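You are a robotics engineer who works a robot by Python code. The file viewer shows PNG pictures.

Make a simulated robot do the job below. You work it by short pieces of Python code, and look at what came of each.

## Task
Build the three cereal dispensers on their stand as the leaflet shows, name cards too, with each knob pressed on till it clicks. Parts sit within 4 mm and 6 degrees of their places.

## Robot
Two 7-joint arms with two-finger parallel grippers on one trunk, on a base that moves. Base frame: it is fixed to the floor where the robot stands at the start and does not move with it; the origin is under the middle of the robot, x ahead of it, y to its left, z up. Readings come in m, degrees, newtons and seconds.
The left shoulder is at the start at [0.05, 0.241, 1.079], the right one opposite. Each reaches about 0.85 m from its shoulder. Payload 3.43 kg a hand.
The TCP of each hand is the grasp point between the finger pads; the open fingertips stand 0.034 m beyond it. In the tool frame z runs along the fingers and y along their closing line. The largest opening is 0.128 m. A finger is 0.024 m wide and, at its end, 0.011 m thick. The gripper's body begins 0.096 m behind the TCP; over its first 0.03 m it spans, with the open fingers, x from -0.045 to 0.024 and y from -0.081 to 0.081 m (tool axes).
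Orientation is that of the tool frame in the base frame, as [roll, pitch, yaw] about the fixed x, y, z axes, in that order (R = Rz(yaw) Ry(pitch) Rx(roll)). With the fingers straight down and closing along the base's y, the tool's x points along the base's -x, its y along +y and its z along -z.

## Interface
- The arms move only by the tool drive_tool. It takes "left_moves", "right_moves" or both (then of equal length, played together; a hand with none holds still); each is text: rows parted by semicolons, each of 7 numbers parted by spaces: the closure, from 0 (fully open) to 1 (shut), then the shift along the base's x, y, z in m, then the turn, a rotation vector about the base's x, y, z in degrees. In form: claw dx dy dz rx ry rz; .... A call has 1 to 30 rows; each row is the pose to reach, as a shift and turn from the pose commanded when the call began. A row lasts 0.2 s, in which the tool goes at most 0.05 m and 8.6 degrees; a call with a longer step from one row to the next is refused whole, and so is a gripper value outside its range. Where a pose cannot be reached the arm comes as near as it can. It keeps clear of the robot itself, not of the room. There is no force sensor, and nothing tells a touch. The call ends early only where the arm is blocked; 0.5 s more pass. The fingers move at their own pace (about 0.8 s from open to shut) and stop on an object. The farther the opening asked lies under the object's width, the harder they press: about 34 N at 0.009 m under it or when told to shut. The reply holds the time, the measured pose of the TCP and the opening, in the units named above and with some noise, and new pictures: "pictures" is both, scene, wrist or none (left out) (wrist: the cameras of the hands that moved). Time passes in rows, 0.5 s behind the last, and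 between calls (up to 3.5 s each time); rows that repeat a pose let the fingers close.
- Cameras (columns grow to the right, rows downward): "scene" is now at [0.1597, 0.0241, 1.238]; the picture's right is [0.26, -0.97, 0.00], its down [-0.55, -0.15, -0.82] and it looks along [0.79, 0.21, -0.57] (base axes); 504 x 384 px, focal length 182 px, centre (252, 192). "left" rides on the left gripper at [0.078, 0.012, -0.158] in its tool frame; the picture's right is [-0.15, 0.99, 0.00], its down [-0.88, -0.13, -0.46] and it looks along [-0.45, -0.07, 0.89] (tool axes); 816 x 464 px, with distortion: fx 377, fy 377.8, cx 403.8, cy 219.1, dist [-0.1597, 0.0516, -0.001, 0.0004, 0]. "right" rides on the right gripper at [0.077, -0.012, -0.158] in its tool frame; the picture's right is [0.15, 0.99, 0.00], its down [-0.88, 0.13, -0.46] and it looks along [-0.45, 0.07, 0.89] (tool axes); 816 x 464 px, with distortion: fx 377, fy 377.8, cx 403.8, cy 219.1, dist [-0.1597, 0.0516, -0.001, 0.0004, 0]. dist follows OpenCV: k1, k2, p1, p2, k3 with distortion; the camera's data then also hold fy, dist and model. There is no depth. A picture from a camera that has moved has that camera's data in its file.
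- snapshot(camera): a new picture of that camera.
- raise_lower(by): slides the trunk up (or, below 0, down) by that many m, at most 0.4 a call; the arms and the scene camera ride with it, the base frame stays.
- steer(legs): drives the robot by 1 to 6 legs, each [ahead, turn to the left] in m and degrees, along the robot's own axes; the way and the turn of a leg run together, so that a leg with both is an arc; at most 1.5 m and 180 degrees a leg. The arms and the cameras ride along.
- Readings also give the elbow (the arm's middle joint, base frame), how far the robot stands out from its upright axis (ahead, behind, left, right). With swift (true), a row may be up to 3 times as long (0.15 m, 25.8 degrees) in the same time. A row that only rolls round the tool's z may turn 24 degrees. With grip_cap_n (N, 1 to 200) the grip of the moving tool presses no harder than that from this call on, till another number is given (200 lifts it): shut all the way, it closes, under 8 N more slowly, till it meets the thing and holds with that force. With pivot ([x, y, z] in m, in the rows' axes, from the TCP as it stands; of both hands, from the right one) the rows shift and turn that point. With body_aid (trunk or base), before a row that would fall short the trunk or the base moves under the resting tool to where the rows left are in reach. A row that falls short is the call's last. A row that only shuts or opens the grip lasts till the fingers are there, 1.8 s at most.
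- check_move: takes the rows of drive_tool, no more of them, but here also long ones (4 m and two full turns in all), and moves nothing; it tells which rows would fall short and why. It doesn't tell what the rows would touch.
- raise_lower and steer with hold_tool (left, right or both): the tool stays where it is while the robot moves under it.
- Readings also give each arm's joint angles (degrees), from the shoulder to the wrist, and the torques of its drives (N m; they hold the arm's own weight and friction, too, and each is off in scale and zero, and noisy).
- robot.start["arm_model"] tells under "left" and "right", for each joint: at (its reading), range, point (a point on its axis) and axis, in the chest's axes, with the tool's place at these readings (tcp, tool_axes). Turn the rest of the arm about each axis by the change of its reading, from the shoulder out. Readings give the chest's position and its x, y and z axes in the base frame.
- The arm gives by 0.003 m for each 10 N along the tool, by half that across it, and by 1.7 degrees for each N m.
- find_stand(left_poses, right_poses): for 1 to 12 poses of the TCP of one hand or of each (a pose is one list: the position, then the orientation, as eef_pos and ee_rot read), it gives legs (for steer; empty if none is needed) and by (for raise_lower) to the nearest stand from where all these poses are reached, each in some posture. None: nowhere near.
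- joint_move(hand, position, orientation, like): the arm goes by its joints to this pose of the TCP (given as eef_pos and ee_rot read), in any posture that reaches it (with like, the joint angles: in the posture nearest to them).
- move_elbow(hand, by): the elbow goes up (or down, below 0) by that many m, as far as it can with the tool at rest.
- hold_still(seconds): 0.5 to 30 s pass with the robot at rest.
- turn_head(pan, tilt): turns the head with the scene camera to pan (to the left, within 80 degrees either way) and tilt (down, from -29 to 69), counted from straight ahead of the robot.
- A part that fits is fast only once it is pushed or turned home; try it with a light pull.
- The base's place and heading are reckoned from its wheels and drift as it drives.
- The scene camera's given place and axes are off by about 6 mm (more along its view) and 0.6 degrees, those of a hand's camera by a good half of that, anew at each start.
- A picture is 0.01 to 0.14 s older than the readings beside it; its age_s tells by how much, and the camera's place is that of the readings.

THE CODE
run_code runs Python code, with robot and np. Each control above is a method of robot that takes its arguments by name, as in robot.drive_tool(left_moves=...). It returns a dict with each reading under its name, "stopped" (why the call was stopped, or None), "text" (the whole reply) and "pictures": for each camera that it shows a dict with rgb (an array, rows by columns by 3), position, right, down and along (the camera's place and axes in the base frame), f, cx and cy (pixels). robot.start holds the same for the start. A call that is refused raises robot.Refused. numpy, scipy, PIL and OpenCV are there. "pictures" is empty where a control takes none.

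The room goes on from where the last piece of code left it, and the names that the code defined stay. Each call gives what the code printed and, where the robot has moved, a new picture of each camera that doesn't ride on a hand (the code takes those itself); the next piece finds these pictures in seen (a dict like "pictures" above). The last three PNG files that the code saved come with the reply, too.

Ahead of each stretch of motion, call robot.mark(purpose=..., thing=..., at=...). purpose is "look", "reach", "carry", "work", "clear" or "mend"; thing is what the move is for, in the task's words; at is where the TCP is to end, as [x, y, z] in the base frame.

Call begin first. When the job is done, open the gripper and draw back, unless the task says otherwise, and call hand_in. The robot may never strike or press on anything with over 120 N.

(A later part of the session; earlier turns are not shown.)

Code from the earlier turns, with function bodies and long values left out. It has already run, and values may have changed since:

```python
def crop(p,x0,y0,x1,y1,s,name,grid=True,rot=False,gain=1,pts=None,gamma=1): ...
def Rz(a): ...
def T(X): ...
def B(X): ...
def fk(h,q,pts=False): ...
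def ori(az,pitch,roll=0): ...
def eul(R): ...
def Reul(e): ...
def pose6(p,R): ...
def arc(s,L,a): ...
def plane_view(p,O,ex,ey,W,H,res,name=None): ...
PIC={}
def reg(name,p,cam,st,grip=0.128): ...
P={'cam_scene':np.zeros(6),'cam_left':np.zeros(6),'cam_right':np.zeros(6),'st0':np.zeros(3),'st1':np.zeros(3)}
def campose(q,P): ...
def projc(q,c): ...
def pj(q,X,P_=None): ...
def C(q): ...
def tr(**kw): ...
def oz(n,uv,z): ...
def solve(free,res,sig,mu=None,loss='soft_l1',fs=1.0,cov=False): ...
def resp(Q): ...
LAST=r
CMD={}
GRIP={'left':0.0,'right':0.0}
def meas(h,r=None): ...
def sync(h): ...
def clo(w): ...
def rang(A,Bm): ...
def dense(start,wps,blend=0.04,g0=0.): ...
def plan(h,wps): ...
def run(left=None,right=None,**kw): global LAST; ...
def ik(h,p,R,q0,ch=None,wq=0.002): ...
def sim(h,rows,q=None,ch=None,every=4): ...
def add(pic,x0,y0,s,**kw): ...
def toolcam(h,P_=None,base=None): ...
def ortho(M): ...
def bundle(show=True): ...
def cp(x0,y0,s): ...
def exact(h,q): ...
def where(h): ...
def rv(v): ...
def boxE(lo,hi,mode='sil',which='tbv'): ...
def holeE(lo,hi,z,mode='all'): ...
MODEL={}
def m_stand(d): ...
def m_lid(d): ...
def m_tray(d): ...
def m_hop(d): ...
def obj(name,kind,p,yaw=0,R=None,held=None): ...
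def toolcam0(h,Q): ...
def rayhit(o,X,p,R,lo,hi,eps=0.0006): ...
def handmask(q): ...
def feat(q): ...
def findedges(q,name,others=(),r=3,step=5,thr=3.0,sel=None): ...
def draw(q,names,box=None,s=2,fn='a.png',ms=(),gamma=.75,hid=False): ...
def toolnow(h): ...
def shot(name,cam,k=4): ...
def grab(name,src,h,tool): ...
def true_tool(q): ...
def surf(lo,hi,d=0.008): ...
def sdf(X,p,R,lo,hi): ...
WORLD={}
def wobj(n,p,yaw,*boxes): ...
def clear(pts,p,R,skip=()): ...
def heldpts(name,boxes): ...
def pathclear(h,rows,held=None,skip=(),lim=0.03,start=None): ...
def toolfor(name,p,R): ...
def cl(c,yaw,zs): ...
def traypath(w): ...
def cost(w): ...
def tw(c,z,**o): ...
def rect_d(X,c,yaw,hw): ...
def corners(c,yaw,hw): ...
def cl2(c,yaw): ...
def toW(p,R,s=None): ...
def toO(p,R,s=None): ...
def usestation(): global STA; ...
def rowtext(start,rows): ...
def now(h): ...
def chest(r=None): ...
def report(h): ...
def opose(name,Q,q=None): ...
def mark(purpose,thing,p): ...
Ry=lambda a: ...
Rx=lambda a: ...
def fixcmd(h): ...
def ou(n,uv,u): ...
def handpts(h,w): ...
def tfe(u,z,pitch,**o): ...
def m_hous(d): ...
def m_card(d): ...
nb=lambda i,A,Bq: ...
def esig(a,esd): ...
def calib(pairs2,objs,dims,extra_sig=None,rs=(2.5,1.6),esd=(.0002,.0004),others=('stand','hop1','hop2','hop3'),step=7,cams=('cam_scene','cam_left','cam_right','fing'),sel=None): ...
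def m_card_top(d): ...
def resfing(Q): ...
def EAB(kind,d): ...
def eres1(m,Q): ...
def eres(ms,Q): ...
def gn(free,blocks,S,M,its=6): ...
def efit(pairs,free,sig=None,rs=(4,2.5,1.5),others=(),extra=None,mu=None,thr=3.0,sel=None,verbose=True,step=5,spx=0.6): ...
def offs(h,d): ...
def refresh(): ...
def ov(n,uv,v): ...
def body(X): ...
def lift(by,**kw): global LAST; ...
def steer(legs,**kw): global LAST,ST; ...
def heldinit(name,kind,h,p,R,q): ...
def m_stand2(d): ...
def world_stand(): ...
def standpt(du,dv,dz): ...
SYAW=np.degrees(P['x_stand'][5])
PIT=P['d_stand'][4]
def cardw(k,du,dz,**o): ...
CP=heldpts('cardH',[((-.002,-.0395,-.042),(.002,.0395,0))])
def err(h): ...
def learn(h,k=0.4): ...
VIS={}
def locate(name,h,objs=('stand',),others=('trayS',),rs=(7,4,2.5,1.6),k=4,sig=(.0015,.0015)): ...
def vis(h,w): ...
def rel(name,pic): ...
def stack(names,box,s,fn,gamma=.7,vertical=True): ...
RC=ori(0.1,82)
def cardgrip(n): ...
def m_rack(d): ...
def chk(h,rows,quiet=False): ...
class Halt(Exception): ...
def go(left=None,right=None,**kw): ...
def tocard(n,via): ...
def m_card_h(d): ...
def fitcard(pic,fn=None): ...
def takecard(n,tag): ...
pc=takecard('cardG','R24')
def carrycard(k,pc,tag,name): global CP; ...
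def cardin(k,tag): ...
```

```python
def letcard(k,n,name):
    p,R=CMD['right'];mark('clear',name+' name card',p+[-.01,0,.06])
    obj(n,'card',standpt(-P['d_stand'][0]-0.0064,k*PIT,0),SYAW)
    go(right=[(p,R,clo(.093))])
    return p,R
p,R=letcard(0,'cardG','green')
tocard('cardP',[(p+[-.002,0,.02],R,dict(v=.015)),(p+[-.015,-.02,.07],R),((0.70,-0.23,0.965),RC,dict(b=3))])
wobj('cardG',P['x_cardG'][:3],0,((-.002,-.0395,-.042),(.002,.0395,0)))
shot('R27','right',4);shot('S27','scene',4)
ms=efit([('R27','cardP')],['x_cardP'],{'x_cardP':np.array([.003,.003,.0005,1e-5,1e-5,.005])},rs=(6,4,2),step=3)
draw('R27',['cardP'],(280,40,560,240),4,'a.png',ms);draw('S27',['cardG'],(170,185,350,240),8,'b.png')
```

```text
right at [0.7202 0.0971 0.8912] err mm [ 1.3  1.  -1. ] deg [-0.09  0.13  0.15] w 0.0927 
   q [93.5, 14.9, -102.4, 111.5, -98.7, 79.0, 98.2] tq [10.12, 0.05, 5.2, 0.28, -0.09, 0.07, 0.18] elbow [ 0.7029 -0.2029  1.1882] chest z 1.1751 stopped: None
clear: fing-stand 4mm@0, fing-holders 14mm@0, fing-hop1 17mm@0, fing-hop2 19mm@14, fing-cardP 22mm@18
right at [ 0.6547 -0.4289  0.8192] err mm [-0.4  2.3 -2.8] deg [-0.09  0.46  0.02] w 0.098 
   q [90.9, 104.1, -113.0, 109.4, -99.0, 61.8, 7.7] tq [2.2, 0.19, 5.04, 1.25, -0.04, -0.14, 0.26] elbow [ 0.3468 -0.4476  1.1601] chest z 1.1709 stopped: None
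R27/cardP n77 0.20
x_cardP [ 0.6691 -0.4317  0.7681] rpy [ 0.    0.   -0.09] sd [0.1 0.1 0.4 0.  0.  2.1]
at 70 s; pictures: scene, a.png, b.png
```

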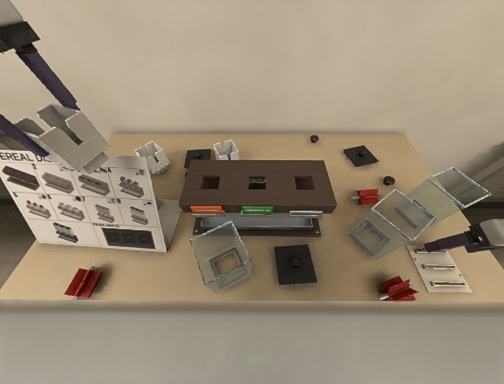

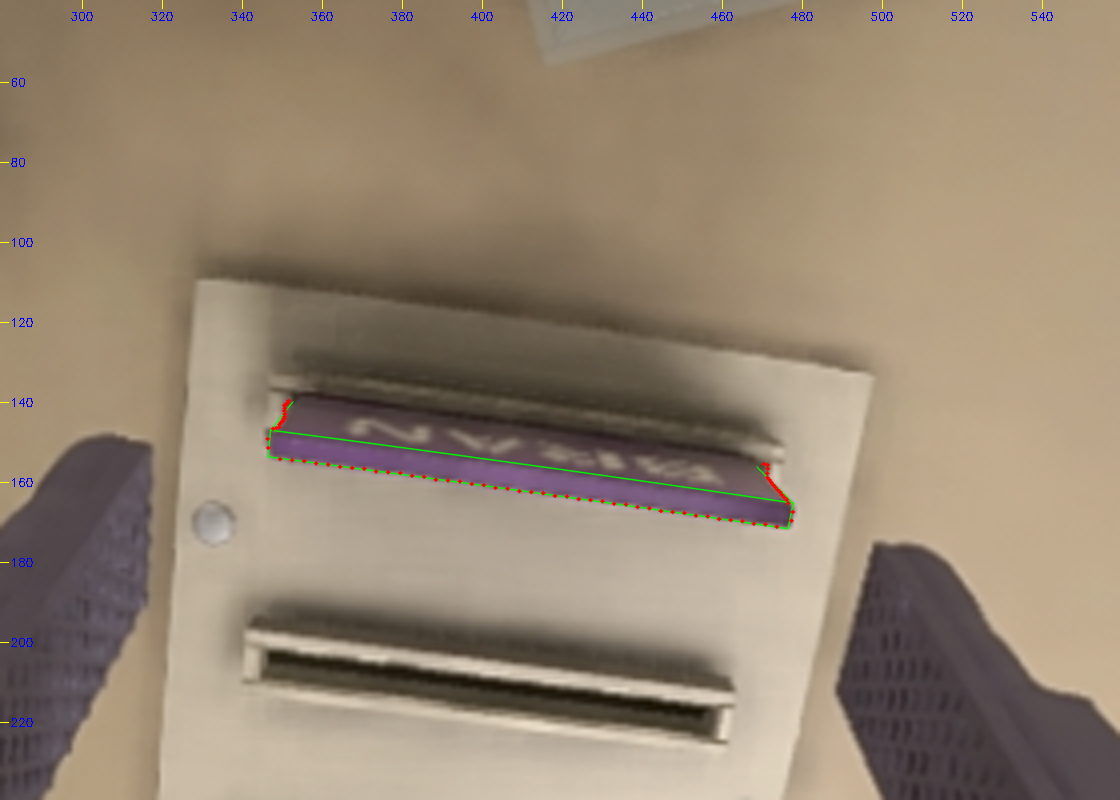

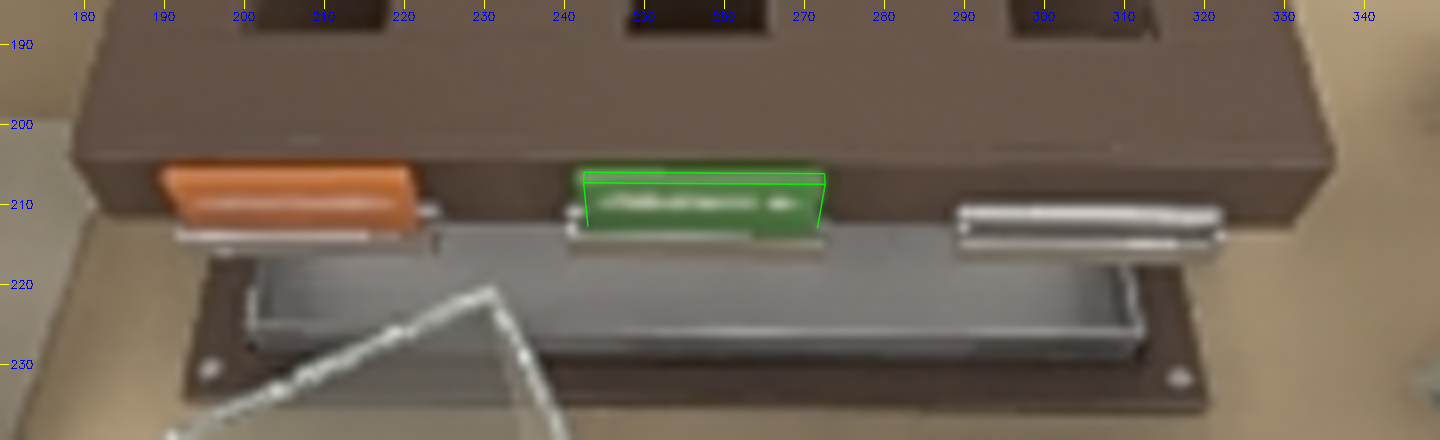

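```python
print(chest()[0],eul(chest()[1]))
pathclear('right',plan('right',[(cardgrip('cardP'),RC)]))
pc=takecard('cardP','R28')
carrycard(-1,pc,'R29','purple')
```

```text
[0.3477 0.1013 1.1709] [-0.0057  0.0006  0.4912]
clear: fing-rack 7mm@1, fing-cardP 8mm@0, fing-table 20mm@1
right at [ 0.6565 -0.4309  0.7784] err mm [-1.2  0.8  1.4] deg [-0.02 -0.03 -0.07] w 0.0917 
   q [87.5, 100.0, -118.0, 105.4, -99.8, 52.6, 8.7] tq [2.6, 0.4, 4.85, 1.14, -0.05, -0.17, 0.25] elbow [ 0.3624 -0.4497  1.1634] chest z 1.1709 stopped: None
R28a/cardP n81 0.16
x_cardP [ 0.6679 -0.4318  0.7681] rpy [ 0.    0.   -0.11] sd [0.1 0.1 0.6 0.  0.  1.9]
card-tcp [ 0.0114 -0.0009 -0.0103]
right at [ 0.6566 -0.4307  0.7782] err mm [-1.1  1.   1.2] deg [-0.03 -0.06 -0.1 ] w 0.0787 
   q [87.4, 100.0, -118.0, 105.4, -99.9, 52.5, 8.8] tq [2.94, 0.24, 4.84, 0.93, 0.08, -0.09, 0.17] elbow [ 0.3624 -0.4497  1.1634] chest z 1.1709 stopped: None
card from tcp [ 0.011   0.0005 -0.0111] [ 0.02 -0.08 -0.19] res 0.10
clear: held-rack -4mm@0, fing-stand 6mm@19, held-table 8mm@0, held-holders 9mm@19, held-stand 9mm@19, fing-rack 13mm@0, held-hop2 23mm@7, fing-table 26mm@0, fing-holders 29mm@19
right at [ 0.718  -0.0403  0.915 ] err mm [ 1.8 -0.9  1.1] deg [-0.01 -0.12 -0.27] w 0.0787 
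   q [93.6, 43.3, -97.7, 128.2, -99.3, 83.7, 86.2] tq [8.74, 0.16, 5.02, 0.54, -0.16, -0.07, 0.19] elbow [ 0.6394 -0.3413  1.1792] chest z 1.1679 stopped: None
R29/stand n229 0.22
vis offset mm [-0.3 -0.8  0.5] [0.05 0.05 0.1 ]
card from tcp [ 0.0153 -0.0019  0.0063] [ 0.09 -0.97  0.23] res 0.21
(array([-0.0818, -0.1391,  0.04  ]), array([ 0.0891, -0.9675,  0.1698])) want -0.08255796422850038 -0.1349375108067424
at 77 s; pictures: scene, a.png, b.png
```

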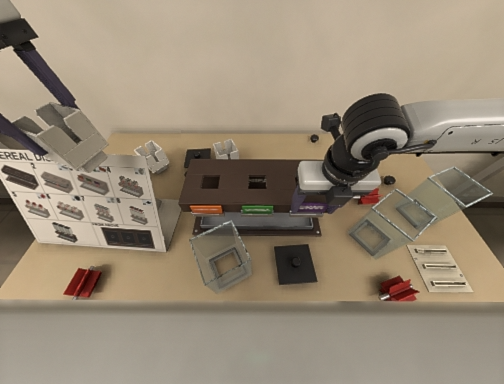

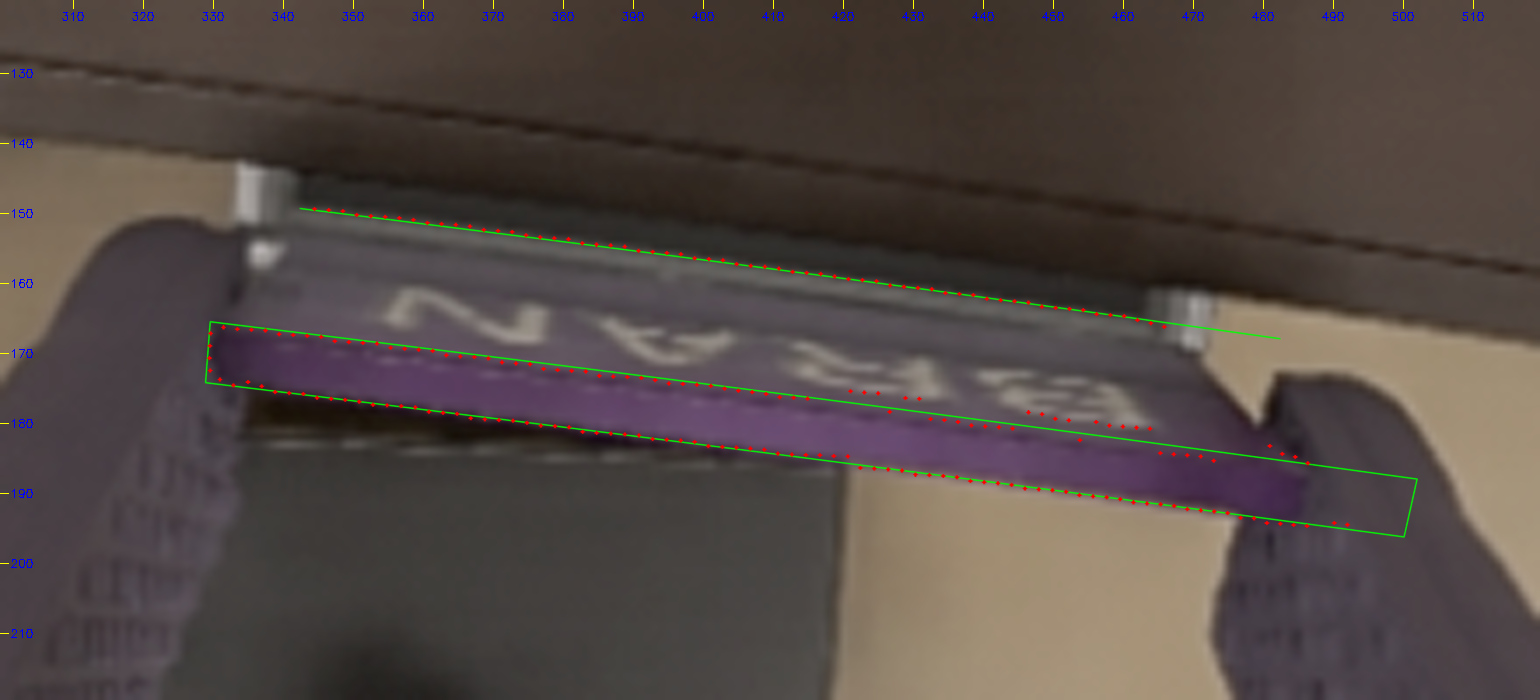

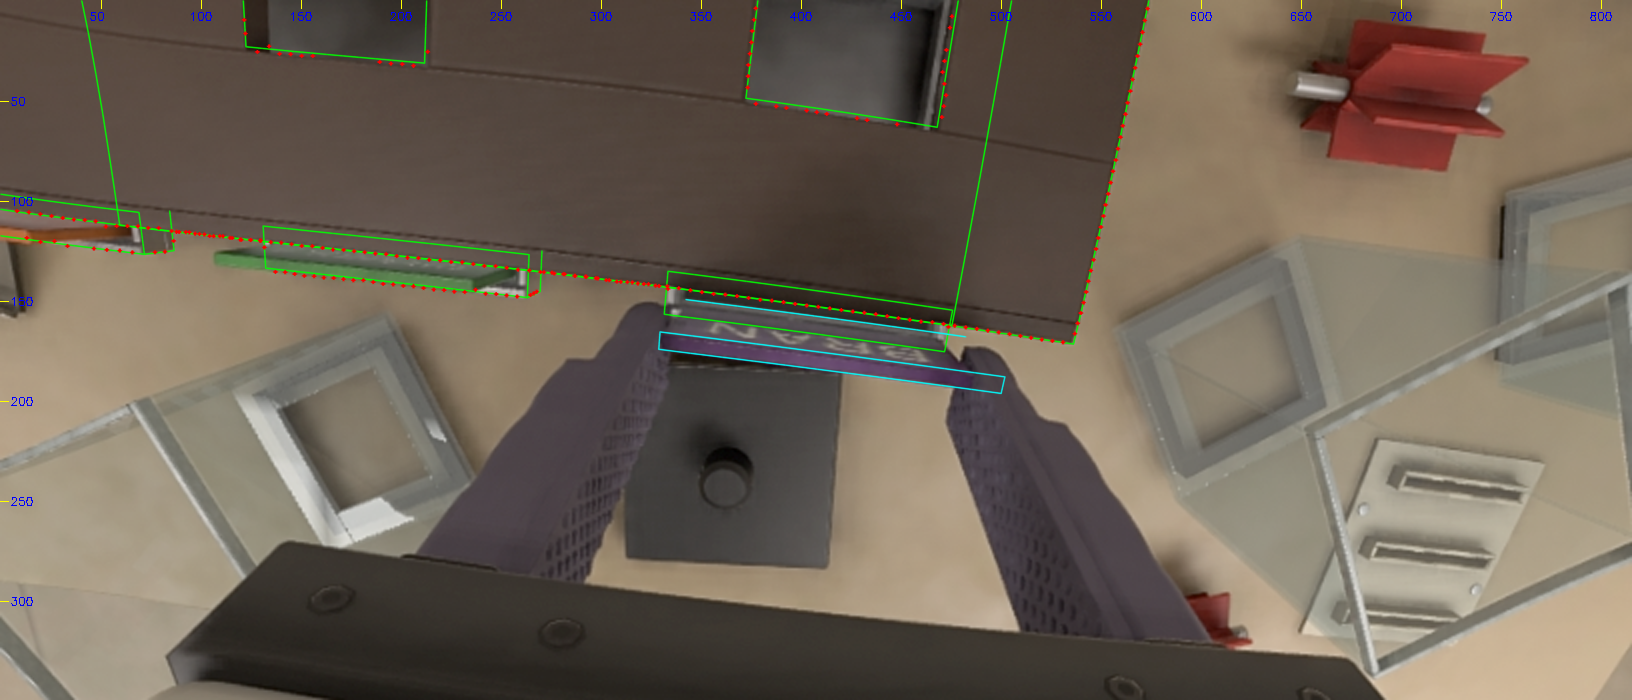

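```python
heldinit('cardH','cardh','right',P['x_cardP'][:3],Rz(0),PIC['R28b']);P['x_cardH'][1]=-.0003;fitcard('R28b')
draw('R29',['cardH'],(300,120,520,220),6,'b.png');print(rel('cardH','R29'))
learn('right',.7);k=-1
go(right=plan('right',[vis('right',cardw(k,-.0004,.0155,n=2,b=0)),vis('right',cardw(k,-.0002,.0125,n=1,b=0)),vis('right',cardw(k,0,.0012,v=.005))]))
ms=locate('R30','right',others=('trayS','cardH','hop1'));print(rel('cardH','R30'));draw('R30',['cardH','stand'],(300,120,520,220),6,'a.png')
```

```text
card from tcp [ 0.011   0.0005 -0.0111] [ 0.02 -0.08 -0.19] res 0.10
(array([-0.0861, -0.1367,  0.0227]), array([ 0.0473, -0.0717, -0.1704]))
right at [ 0.7202 -0.0385  0.8943] err mm [-1.3  0.1  1.8] deg [0.32 0.02 0.45] w 0.0787 
   q [90.8, 43.0, -99.4, 127.0, -102.9, 81.7, 85.4] tq [8.87, 0.25, 4.36, 0.16, -0.11, 0.59, 0.2] elbow [ 0.641  -0.3396  1.1658] chest z 1.1679 stopped: None
R30/stand n174 0.18
vis offset mm [ 1.6 -0.   3.2] [ 0.   -0.03  0.03]
(array([-0.082 , -0.1339,  0.0047]), array([ 0.2668, -0.0549,  0.3778]))
at 78 s; pictures: scene, b.png, a.png
```

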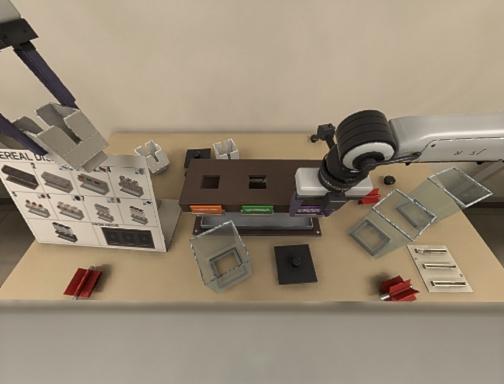

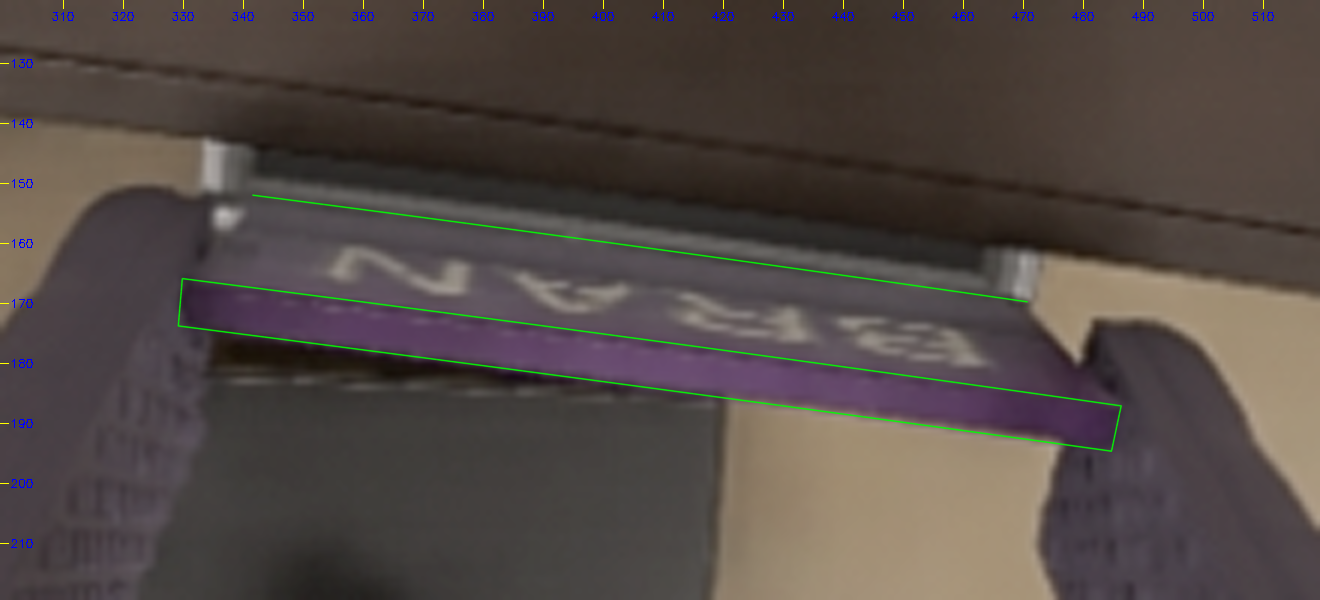

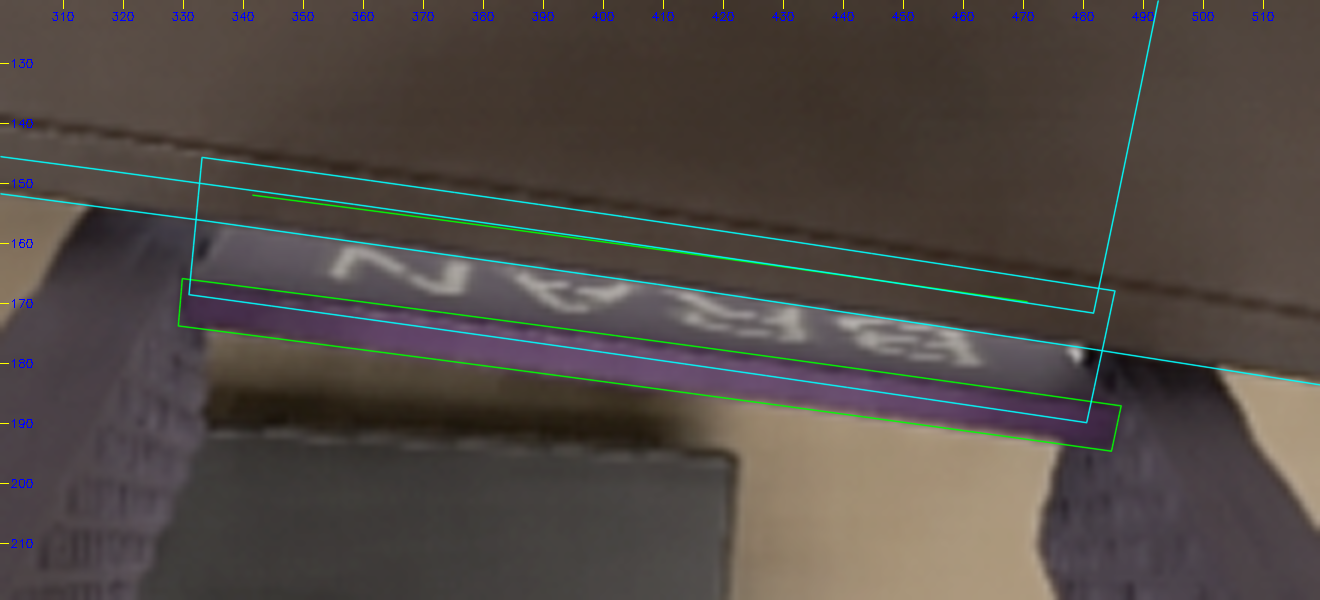

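```python
p,R=letcard(-1,'cardP','purple')
wobj('cardP',P['x_cardP'][:3],0,((-.002,-.0395,-.042),(.002,.0395,0)))
rr=plan('right',[(p+[-.002,0,.02],R,dict(v=.015)),(p+[-.01,-.02,.075],R),((0.80,-0.22,0.985),ori(10,85),dict(b=2)),((0.85,-0.33,0.96),ori(30,88),dict(g=clo(.06)))])
HH=P['d_hous'][2];HS=0.029
def housw(k,dz,**o): return (*toolfor('housH',standpt(0,k*PIT,HH+dz),Rz(SYAW)),o)
HP=heldpts('housH',[((-.038,-.038,-HH),(.038,.038,0)),((-.023,-.023,-HH-HS),(.023,.023,-HH))])
ll=plan('left',[((0.78,0.27,1.11),ori(35,90),dict(b=2)),housw(-1,.085,b=1.5),housw(-1,HS+.012,v=.02)])
ll=[ll[0]]*0+ll
pathclear('right',rr);pathclear('left',ll,(HP,.0757));print(len(rr),len(ll))
d=[np.linalg.norm(rr[min(i,len(rr)-1)][0]-ll[i][0]) for i in range(len(ll))];print(np.round(d,2))
mark('carry','housing',housw(-1,0)[0])
go(right=rr,left=ll)
ms=locate('L31','left',others=('trayS','housH'))
efit([('L31','housH')],['x_housH'],{'x_housH':np.array([.001,.001,.002,.004,.004,.004])},rs=(3,1.6))
print(rel('housH','L31'),'want',0,-PIT,HH)
draw('L31',['stand','housH'],fn='a.png',ms=ms);shot('S31','scene',4);draw('S31',['housH'],(230,110,370,220),8,'b.png');shot('R31','right',4);crop(PIC['R31'],0,0,816,350,2,'c.png')
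```

```text
right at [ 0.7214 -0.0414  0.8939] err mm [-0.1 -2.8  1.4] deg [0.09 0.01 0.42] w 0.0929 
   q [90.8, 43.2, -99.4, 127.1, -102.9, 81.7, 85.3] tq [9.29, -0.36, 5.03, 0.78, -0.21, 0.0, 0.17] elbow [ 0.6367 -0.3378  1.1681] chest z 1.1679 stopped: None
clear: fing-stand 1mm@0, fing-cardP 6mm@1, fing-holders 14mm@0
clear: held-stand 12mm@14, held-leaflet 27mm@2
11 15
[0.5  0.46 0.43 0.41 0.4  0.4  0.39 0.38 0.38 0.37 0.37 0.33 0.31 0.3  0.3 ]
left 15 rows: left hand would fall short: row 13, 14, 15 (row 13: the arm would meet the robot's body; short by 0.003 m and 0.0 degrees; no clear posture reaches the last pose from here; it does with the base 0.2 m ahead and 0.0 to the left and the trunk moved by -0.15; it does with the tool turned by [3.0, -15.0, 0.0] degrees about the base axes; with body_aid the robot looks for a place from which the rows are in reach)
Traceback (most recent call last):
  File "code67", line 13, in <module>
    go(right=rr,left=ll)
    ~~^^^^^^^^^^^^^^^^^^
  File "code60", line 11, in go
    if x and not chk(h,x,True): raise Halt('not in reach')
                                ^^^^^^^^^^^^^^^^^^^^^^^^^^
Halt: not in reach
at 79 s; pictures: scene
```

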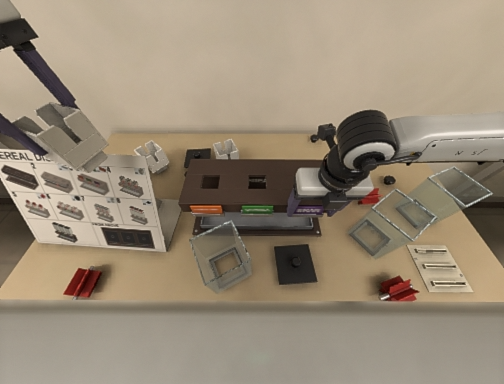

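```python
def chk2(left=None,right=None):
    R_={h:list(x) for h,x in (('left',left),('right',right)) if x};n=max(len(x) for x in R_.values())
    ix=range(n) if n<=30 else [int(i) for i in np.linspace(0,n-1,30)]
    r=robot.check_move(**{h+'_moves':rowtext(CMD[h],[x[min(i,len(x)-1)] for i in ix]) for h,x in R_.items()})
    ok='fall short' not in r['text'] and 'in reach' in r['text']
    if not ok: print(r['text'])
    return ok
def go(left=None,right=None,**kw):
    if not chk2(left,right): raise Halt('not in reach')
    if not run(left=left,right=right,**kw): raise Halt('stopped')
    for h,x in (('left',left),('right',right)):
        if x and np.linalg.norm(err(h)[0])>0.012: print(LAST['text']);raise Halt('fell short')
go(right=rr,left=ll)
ms=locate('L31','left',others=('trayS','housH'))
efit([('L31','housH')],['x_housH'],{'x_housH':np.array([.001,.001,.002,.004,.004,.004])},rs=(3,1.6))
print(rel('housH','L31'),'want',0,-PIT,HH)
draw('L31',['stand','housH'],fn='a.png',ms=ms);shot('S31','scene',4);draw('S31',['housH'],(230,110,370,220),8,'b.png');shot('R31','right',4);crop(PIC['R31'],0,0,816,350,2,'c.png')
```

```text
left hand would fall short: row 14, 15 (row 14: the arm would meet the robot's body; short by 0.019 m and 1.0 degrees; no clear posture reaches the last pose from here; it does with the base 0.2 m ahead and 0.0 to the left and the trunk moved by -0.15; it does with the tool turned by [3.0, -15.0, 0.0] degrees about the base axes; with body_aid the robot looks for a place from which the rows are in reach)
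Traceback (most recent call last):
  File "code68", line 14, in <module>
    go(right=rr,left=ll)
    ~~^^^^^^^^^^^^^^^^^^
  File "code68", line 10, in go
    if not chk2(left,right): raise Halt('not in reach')
                             ^^^^^^^^^^^^^^^^^^^^^^^^^^
Halt: not in reach
at 79 s; pictures: scene
```

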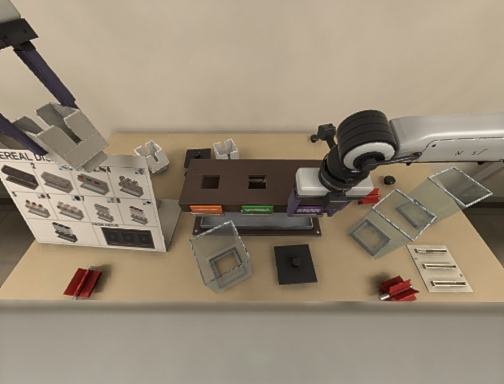

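```python
mark('reach','paddle wheel',(0.855,-0.30,0.79))
go(right=rr)
chk('left',ll);sim('left',ll,every=3)
shot('R31','right',6);crop(PIC['R31'],0,0,816,350,2,'c.png')
```

```text
right at [ 0.8505 -0.3313  0.9596] err mm [ 0.5 -1.3 -0.4] deg [ 0.29 -0.06  0.15] w 0.0603 
   q [95.8, 64.8, -93.3, 82.3, -87.1, 90.3, -12.1] tq [10.08, -1.24, 5.13, -0.2, 0.0, 0.04, 0.17] elbow [ 0.5541 -0.4152  1.185 ] chest z 1.1695 stopped: None
left 15 rows: left hand would fall short: row 13, 14, 15 (row 13: the arm would meet the robot's body; short by 0.003 m and 0.0 degrees; no clear posture reaches the last pose from here; it does with the base 0.1 m ahead and 0.0 to the left; it does with the tool turned by [3.0, -15.0, 0.0] degrees about the base axes; with body_aid the robot looks for a place from which the rows are in reach)
0 [0.761 0.411 1.11 ] [ 117.   59.  -91.  103.  109. -108.  -72.] err 0.0 elbow [0.55  0.601 1.248]
3 [0.776 0.294 1.108] [ 114.   42.  -89.  100.  111. -103.  -79.] err 0.0 elbow [0.617 0.538 1.268]
6 [0.79  0.179 1.088] [110.  23. -89.  91. 109. -99. -86.] err 0.0 elbow [0.669 0.448 1.272]
9 [0.803 0.064 1.06 ] [107.   3. -90.  74. 106. -96. -97.] err 0.0 elbow [0.692 0.34  1.26 ]
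12 [ 0.814 -0.033  1.027] [ 103.  -18.  -91.   49.  103.  -95. -113.] err 0.0 elbow [0.677 0.232 1.236]
14 [ 0.814 -0.039  0.991] [ 100.  -19.  -94.   49.  101.  -91. -113.] err 0.0 elbow [0.679 0.228 1.217]
at 82 s; pictures: scene, c.png
```

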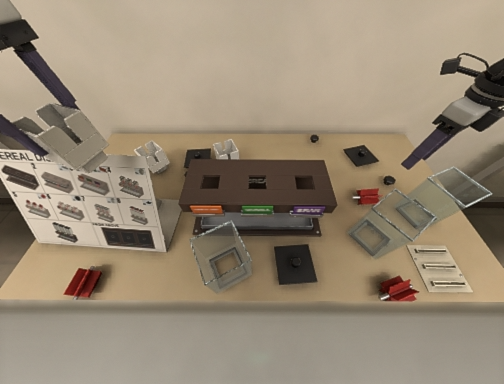

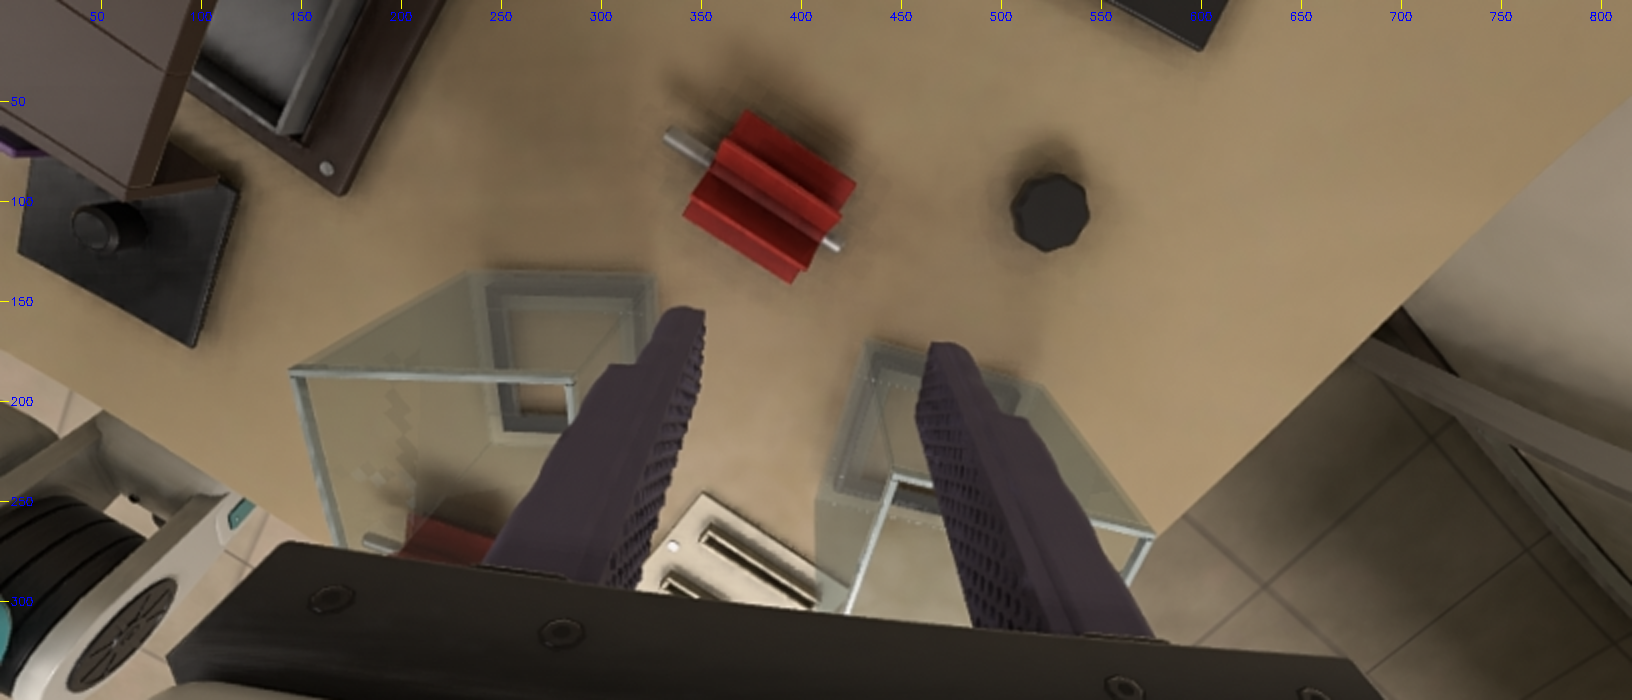

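```python
ll=plan('left',[((0.78,0.29,1.11),ori(30,90),dict(b=2)),housw(0,.085,b=1.5),housw(0,HS+.012,v=.02)])
pathclear('left',ll,(HP,.0757))
mark('carry','housing',housw(0,0)[0])
go(left=ll)
ms=locate('L31','left',others=('trayS','housH'))
efit([('L31','housH')],['x_housH'],{'x_housH':np.array([.001,.001,.002,.004,.004,.004])},rs=(3,1.6))
print(rel('housH','L31'),'want',0,0,HH)
draw('L31',['stand','housH'],fn='a.png',ms=ms);shot('S31','scene',4);draw('S31',['housH'],(190,110,330,220),8,'b.png')
```

```text
clear: held-stand 12mm@12, held-leaflet 26mm@2
left at [0.8137 0.0959 0.9921] err mm [-0.4 -0.3  1.2] deg [ 0.11  0.04 -0.35] w 0.0757 
   q [99.5, 8.7, -92.0, 80.8, 99.2, -91.5, -108.8] tq [16.15, 1.02, 5.9, 0.61, -0.15, -0.07, -0.12] elbow [0.7003 0.3697 1.2167] chest z 1.1694 stopped: None
L31/stand n223 0.26
vis offset mm [0.7 0.4 0.4] [-0.02 -0.03  0.04]
L31/housH n204 0.12
x_housH [ 0.0005  0.0003 -0.008 ] rpy [179.79  -0.02  -0.05] sd [0.1 0.  0.1 1.6 1.7 1.5]
(array([ 0.0003, -0.0001,  0.1186]), array([ 0.2851, -0.0117, -0.3813])) want 0 0 0.07608002599076742
at 85 s; pictures: scene, a.png, b.png
```

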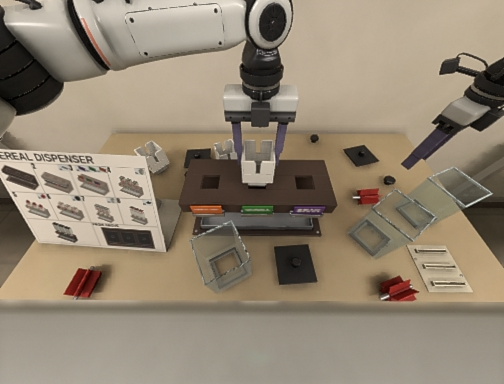

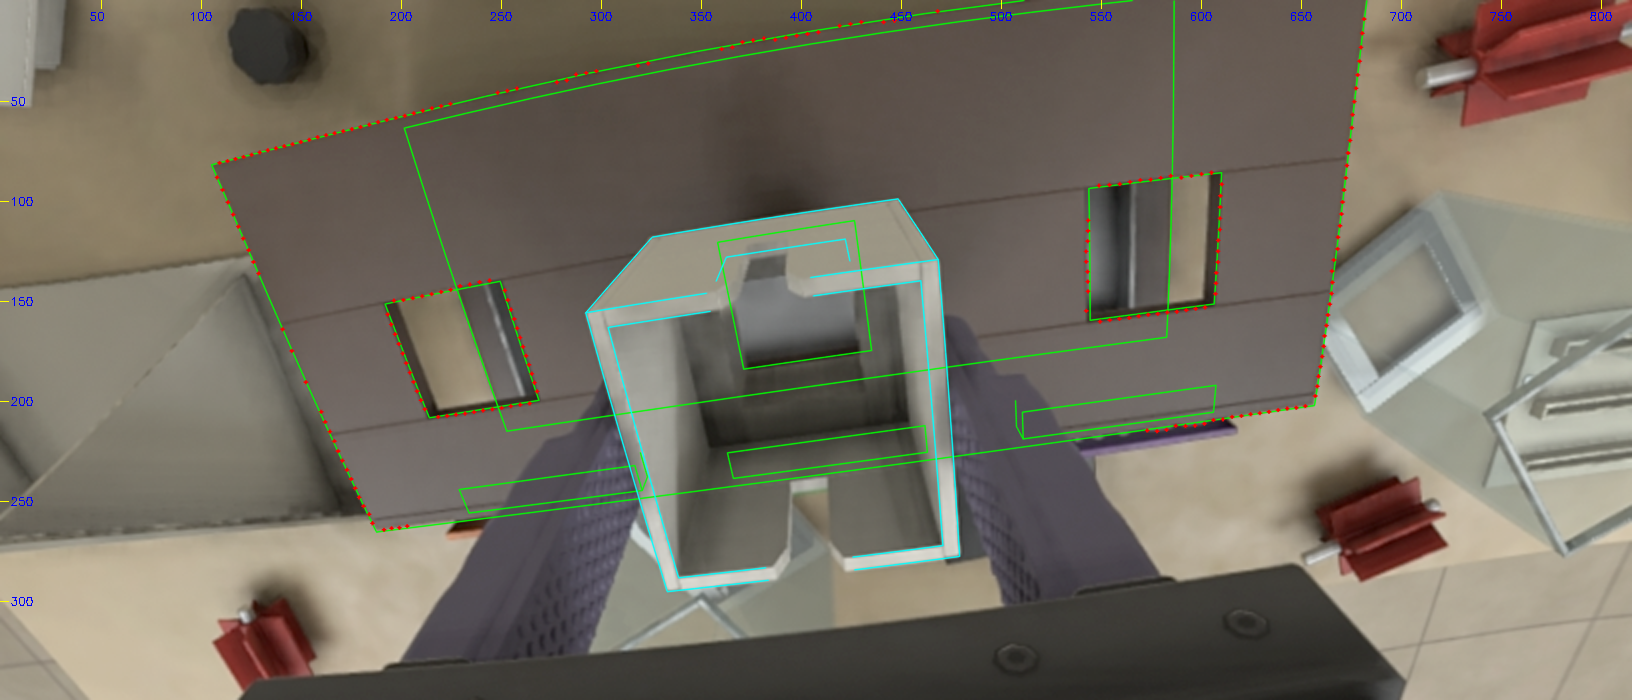

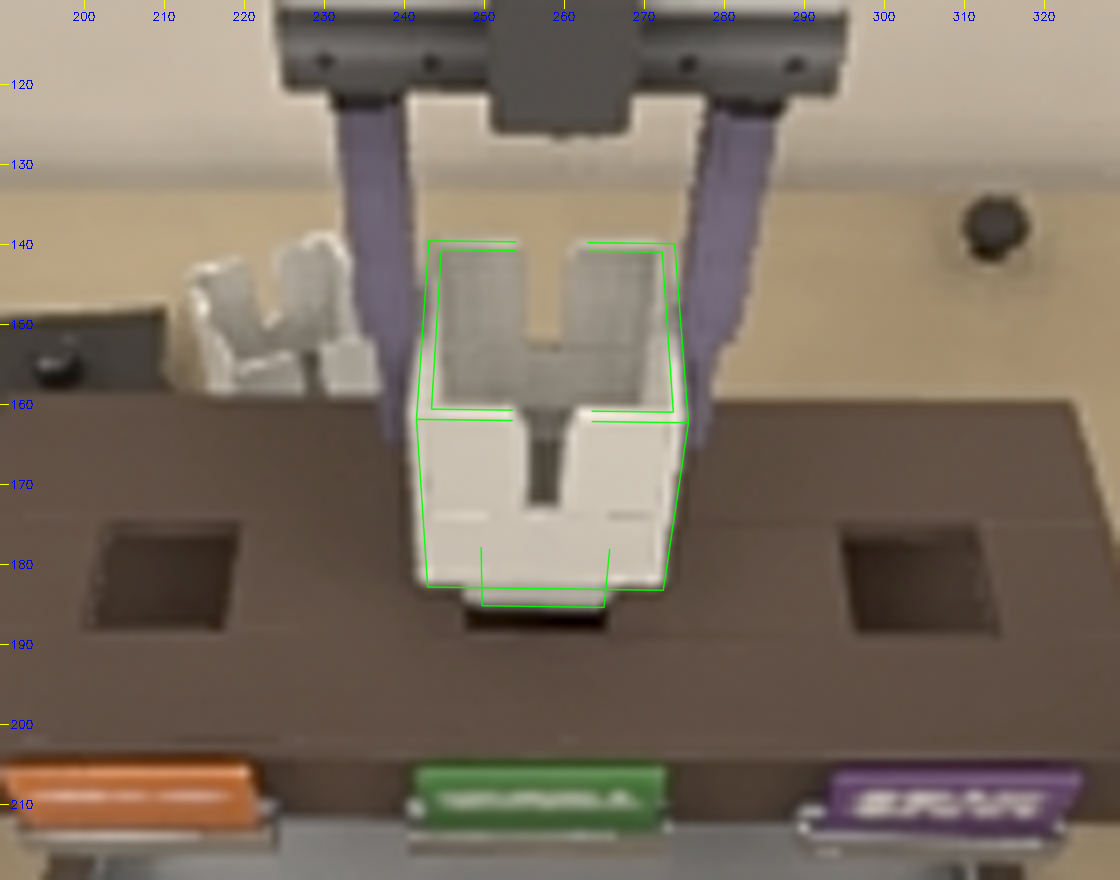

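```python
import inspect
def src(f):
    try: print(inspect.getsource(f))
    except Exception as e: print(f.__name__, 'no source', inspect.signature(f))
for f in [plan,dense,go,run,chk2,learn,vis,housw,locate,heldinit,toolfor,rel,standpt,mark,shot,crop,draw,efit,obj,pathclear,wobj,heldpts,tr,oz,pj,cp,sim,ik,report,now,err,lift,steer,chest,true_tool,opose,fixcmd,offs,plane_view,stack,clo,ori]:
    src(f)
```

```text
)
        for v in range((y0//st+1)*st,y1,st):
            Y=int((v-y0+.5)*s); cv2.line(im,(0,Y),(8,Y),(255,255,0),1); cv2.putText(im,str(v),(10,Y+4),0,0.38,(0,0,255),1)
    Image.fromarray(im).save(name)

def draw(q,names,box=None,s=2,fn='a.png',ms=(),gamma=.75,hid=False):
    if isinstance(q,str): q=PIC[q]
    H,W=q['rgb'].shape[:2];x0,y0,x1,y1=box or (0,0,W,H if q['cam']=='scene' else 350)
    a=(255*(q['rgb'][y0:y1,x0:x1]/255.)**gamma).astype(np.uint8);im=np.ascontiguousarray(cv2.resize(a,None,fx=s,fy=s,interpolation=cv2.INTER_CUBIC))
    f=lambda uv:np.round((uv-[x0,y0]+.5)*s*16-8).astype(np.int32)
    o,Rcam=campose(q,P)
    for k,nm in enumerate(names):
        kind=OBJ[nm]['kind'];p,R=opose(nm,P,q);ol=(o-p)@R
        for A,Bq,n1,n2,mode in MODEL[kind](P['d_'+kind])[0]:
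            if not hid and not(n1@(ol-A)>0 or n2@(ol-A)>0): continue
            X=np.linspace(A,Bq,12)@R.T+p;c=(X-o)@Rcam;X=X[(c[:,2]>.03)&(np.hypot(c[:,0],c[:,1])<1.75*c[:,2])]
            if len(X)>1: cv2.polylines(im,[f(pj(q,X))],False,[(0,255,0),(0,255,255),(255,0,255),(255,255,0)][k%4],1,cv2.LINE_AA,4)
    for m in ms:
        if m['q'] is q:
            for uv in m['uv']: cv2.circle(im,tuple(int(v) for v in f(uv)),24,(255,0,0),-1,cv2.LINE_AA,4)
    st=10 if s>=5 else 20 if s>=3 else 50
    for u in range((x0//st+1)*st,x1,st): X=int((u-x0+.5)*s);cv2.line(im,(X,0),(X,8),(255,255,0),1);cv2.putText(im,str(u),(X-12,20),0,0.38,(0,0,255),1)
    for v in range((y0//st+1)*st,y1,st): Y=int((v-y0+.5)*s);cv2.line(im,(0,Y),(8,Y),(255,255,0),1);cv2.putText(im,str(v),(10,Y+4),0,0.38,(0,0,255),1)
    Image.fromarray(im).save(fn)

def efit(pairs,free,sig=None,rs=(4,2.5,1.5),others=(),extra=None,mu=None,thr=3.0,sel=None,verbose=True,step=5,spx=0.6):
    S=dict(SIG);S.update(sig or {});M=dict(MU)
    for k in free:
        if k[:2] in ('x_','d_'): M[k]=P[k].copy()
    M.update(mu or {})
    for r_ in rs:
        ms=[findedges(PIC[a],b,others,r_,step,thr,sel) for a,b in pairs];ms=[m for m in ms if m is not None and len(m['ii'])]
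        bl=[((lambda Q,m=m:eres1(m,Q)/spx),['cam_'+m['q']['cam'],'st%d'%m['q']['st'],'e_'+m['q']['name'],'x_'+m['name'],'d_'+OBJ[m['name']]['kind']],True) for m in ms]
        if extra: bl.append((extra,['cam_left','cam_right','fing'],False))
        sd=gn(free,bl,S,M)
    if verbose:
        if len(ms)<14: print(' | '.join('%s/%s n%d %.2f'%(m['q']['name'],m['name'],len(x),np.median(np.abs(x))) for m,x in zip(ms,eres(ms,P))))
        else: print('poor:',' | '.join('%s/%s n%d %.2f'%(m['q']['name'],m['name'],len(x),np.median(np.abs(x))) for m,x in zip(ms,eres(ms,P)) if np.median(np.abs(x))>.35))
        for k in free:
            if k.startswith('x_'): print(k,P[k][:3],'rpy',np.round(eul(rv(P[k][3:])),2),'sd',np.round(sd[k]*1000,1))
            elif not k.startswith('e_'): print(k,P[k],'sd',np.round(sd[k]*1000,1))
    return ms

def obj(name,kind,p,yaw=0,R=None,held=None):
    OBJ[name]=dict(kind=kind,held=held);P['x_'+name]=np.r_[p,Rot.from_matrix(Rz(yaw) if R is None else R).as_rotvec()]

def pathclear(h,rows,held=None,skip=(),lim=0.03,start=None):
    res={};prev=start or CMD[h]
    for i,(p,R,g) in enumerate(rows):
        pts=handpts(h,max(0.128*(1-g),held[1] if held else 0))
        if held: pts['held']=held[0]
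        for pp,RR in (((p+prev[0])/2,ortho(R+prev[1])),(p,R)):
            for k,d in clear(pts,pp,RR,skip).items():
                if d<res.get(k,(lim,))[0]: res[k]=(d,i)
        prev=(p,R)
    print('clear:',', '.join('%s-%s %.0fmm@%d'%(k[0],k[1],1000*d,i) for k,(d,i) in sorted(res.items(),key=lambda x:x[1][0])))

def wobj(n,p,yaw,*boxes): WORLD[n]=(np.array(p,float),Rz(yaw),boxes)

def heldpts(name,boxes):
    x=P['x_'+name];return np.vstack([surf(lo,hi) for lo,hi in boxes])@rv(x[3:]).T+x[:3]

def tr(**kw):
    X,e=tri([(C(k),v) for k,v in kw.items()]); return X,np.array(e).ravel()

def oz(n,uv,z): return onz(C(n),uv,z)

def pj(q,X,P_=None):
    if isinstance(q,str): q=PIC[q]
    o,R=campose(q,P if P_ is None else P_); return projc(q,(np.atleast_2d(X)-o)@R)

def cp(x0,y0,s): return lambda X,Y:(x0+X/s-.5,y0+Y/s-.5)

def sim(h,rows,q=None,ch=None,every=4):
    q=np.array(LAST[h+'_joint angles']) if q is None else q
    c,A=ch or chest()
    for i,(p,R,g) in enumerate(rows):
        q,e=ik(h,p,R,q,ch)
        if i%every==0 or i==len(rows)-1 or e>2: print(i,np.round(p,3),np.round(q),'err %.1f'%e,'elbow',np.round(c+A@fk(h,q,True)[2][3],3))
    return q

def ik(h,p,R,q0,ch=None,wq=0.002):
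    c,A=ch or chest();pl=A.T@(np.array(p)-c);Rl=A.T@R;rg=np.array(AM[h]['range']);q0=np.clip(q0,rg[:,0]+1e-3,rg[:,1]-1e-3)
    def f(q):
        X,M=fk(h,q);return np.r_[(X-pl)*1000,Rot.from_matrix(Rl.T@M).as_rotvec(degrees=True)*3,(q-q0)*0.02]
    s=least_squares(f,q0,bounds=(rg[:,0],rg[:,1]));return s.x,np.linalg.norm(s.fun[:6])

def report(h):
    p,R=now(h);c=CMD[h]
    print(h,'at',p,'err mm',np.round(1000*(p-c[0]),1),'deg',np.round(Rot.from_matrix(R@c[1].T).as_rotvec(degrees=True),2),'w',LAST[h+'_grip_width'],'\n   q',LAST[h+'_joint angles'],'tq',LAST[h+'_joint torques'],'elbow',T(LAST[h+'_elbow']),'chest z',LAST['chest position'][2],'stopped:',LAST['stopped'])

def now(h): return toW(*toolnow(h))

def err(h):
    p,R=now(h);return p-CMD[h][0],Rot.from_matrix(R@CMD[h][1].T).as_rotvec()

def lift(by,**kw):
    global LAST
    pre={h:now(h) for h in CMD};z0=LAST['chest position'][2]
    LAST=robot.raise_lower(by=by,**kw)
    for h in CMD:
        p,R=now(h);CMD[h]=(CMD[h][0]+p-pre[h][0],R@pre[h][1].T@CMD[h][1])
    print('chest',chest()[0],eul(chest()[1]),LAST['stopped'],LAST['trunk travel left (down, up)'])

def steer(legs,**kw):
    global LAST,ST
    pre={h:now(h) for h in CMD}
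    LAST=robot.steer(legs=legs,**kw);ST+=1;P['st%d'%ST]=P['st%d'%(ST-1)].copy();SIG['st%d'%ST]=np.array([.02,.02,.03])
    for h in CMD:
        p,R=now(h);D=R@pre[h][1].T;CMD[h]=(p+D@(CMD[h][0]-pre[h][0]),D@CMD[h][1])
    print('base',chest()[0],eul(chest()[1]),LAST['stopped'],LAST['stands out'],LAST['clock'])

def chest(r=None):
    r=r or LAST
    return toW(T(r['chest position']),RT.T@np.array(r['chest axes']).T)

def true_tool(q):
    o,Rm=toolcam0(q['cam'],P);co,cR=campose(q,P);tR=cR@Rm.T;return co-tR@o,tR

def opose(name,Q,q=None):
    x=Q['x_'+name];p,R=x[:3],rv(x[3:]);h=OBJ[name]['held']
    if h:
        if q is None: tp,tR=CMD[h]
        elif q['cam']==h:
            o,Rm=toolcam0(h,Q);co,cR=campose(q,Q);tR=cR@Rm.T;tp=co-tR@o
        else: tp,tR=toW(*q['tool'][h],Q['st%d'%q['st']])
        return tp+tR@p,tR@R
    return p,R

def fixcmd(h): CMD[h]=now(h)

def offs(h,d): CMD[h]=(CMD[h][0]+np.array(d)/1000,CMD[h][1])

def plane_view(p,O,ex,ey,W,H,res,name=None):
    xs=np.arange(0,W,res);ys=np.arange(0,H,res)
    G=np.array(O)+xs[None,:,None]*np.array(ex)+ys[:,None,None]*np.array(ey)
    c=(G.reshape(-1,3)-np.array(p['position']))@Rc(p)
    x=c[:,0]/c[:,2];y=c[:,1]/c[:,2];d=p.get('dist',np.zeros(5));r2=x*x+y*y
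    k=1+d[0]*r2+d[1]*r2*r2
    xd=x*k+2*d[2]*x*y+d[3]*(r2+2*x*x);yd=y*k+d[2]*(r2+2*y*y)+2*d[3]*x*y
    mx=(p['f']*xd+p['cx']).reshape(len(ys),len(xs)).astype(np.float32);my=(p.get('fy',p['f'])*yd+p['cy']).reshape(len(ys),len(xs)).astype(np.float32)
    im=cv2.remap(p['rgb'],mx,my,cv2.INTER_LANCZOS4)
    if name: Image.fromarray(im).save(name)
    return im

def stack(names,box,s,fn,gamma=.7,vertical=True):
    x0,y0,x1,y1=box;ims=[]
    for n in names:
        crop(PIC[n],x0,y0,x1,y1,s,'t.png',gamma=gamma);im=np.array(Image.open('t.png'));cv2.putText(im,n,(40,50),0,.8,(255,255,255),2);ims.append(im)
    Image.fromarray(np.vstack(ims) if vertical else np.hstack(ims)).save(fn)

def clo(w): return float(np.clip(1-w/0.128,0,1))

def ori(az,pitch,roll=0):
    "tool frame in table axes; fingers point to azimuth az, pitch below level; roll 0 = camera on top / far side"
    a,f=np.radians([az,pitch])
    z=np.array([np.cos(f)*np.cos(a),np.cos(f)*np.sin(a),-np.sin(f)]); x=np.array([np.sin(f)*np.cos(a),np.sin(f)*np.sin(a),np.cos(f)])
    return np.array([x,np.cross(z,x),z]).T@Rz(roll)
at 85 s; pictures: none, as the robot has not moved
```

```python
crop(PIC['L31'],0,0,816,464,1.5,'a.png',gamma=.8)
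crop(PIC['S31'],0,0,504,384,2.4,'b.png',gamma=.8)
crop(PIC['R31'],0,0,816,464,1.5,'c.png',gamma=.8)
print(WORLD.keys()); print(VIS); print(CMD, GRIP)
```

```text
dict_keys(['stand', 'standbase', 'table', 'wall', 'hop1', 'hop2', 'hop3', 'lid1', 'lid2', 'pad3', 'pad2', 'hous3', 'hous2', 'leaflet', 'rack', 'pad1', 'trayS', 'holders', 'cardO', 'cardG', 'cardP'])
{'right': (array([ 0.0016, -0.    ,  0.0032]), array([[ 1.    , -0.0005, -0.0005],
       [ 0.0005,  1.    , -0.    ],
       [ 0.0005,  0.    ,  1.    ]])), 'left': (array([0.0007, 0.0004, 0.0004]), array([[ 1.    , -0.0007, -0.0004],
       [ 0.0007,  1.    ,  0.0003],
       [ 0.0004, -0.0003,  1.    ]]))}
{'left': (array([0.8142, 0.0962, 0.9909]), array([[ 1.    , -0.001 ,  0.0009],
       [-0.001 , -1.    ,  0.007 ],
       [ 0.0009, -0.007 , -1.    ]])), 'right': (array([ 0.85, -0.33,  0.96]), array([[ 0.8655,  0.5   ,  0.0302],
       [ 0.4997, -0.866 ,  0.0174],
       [ 0.0349,  0.    , -0.9994]]))} {'left': 0.53125, 'right': 0.53125}
at 85 s; pictures: a.png, b.png, c.png
```

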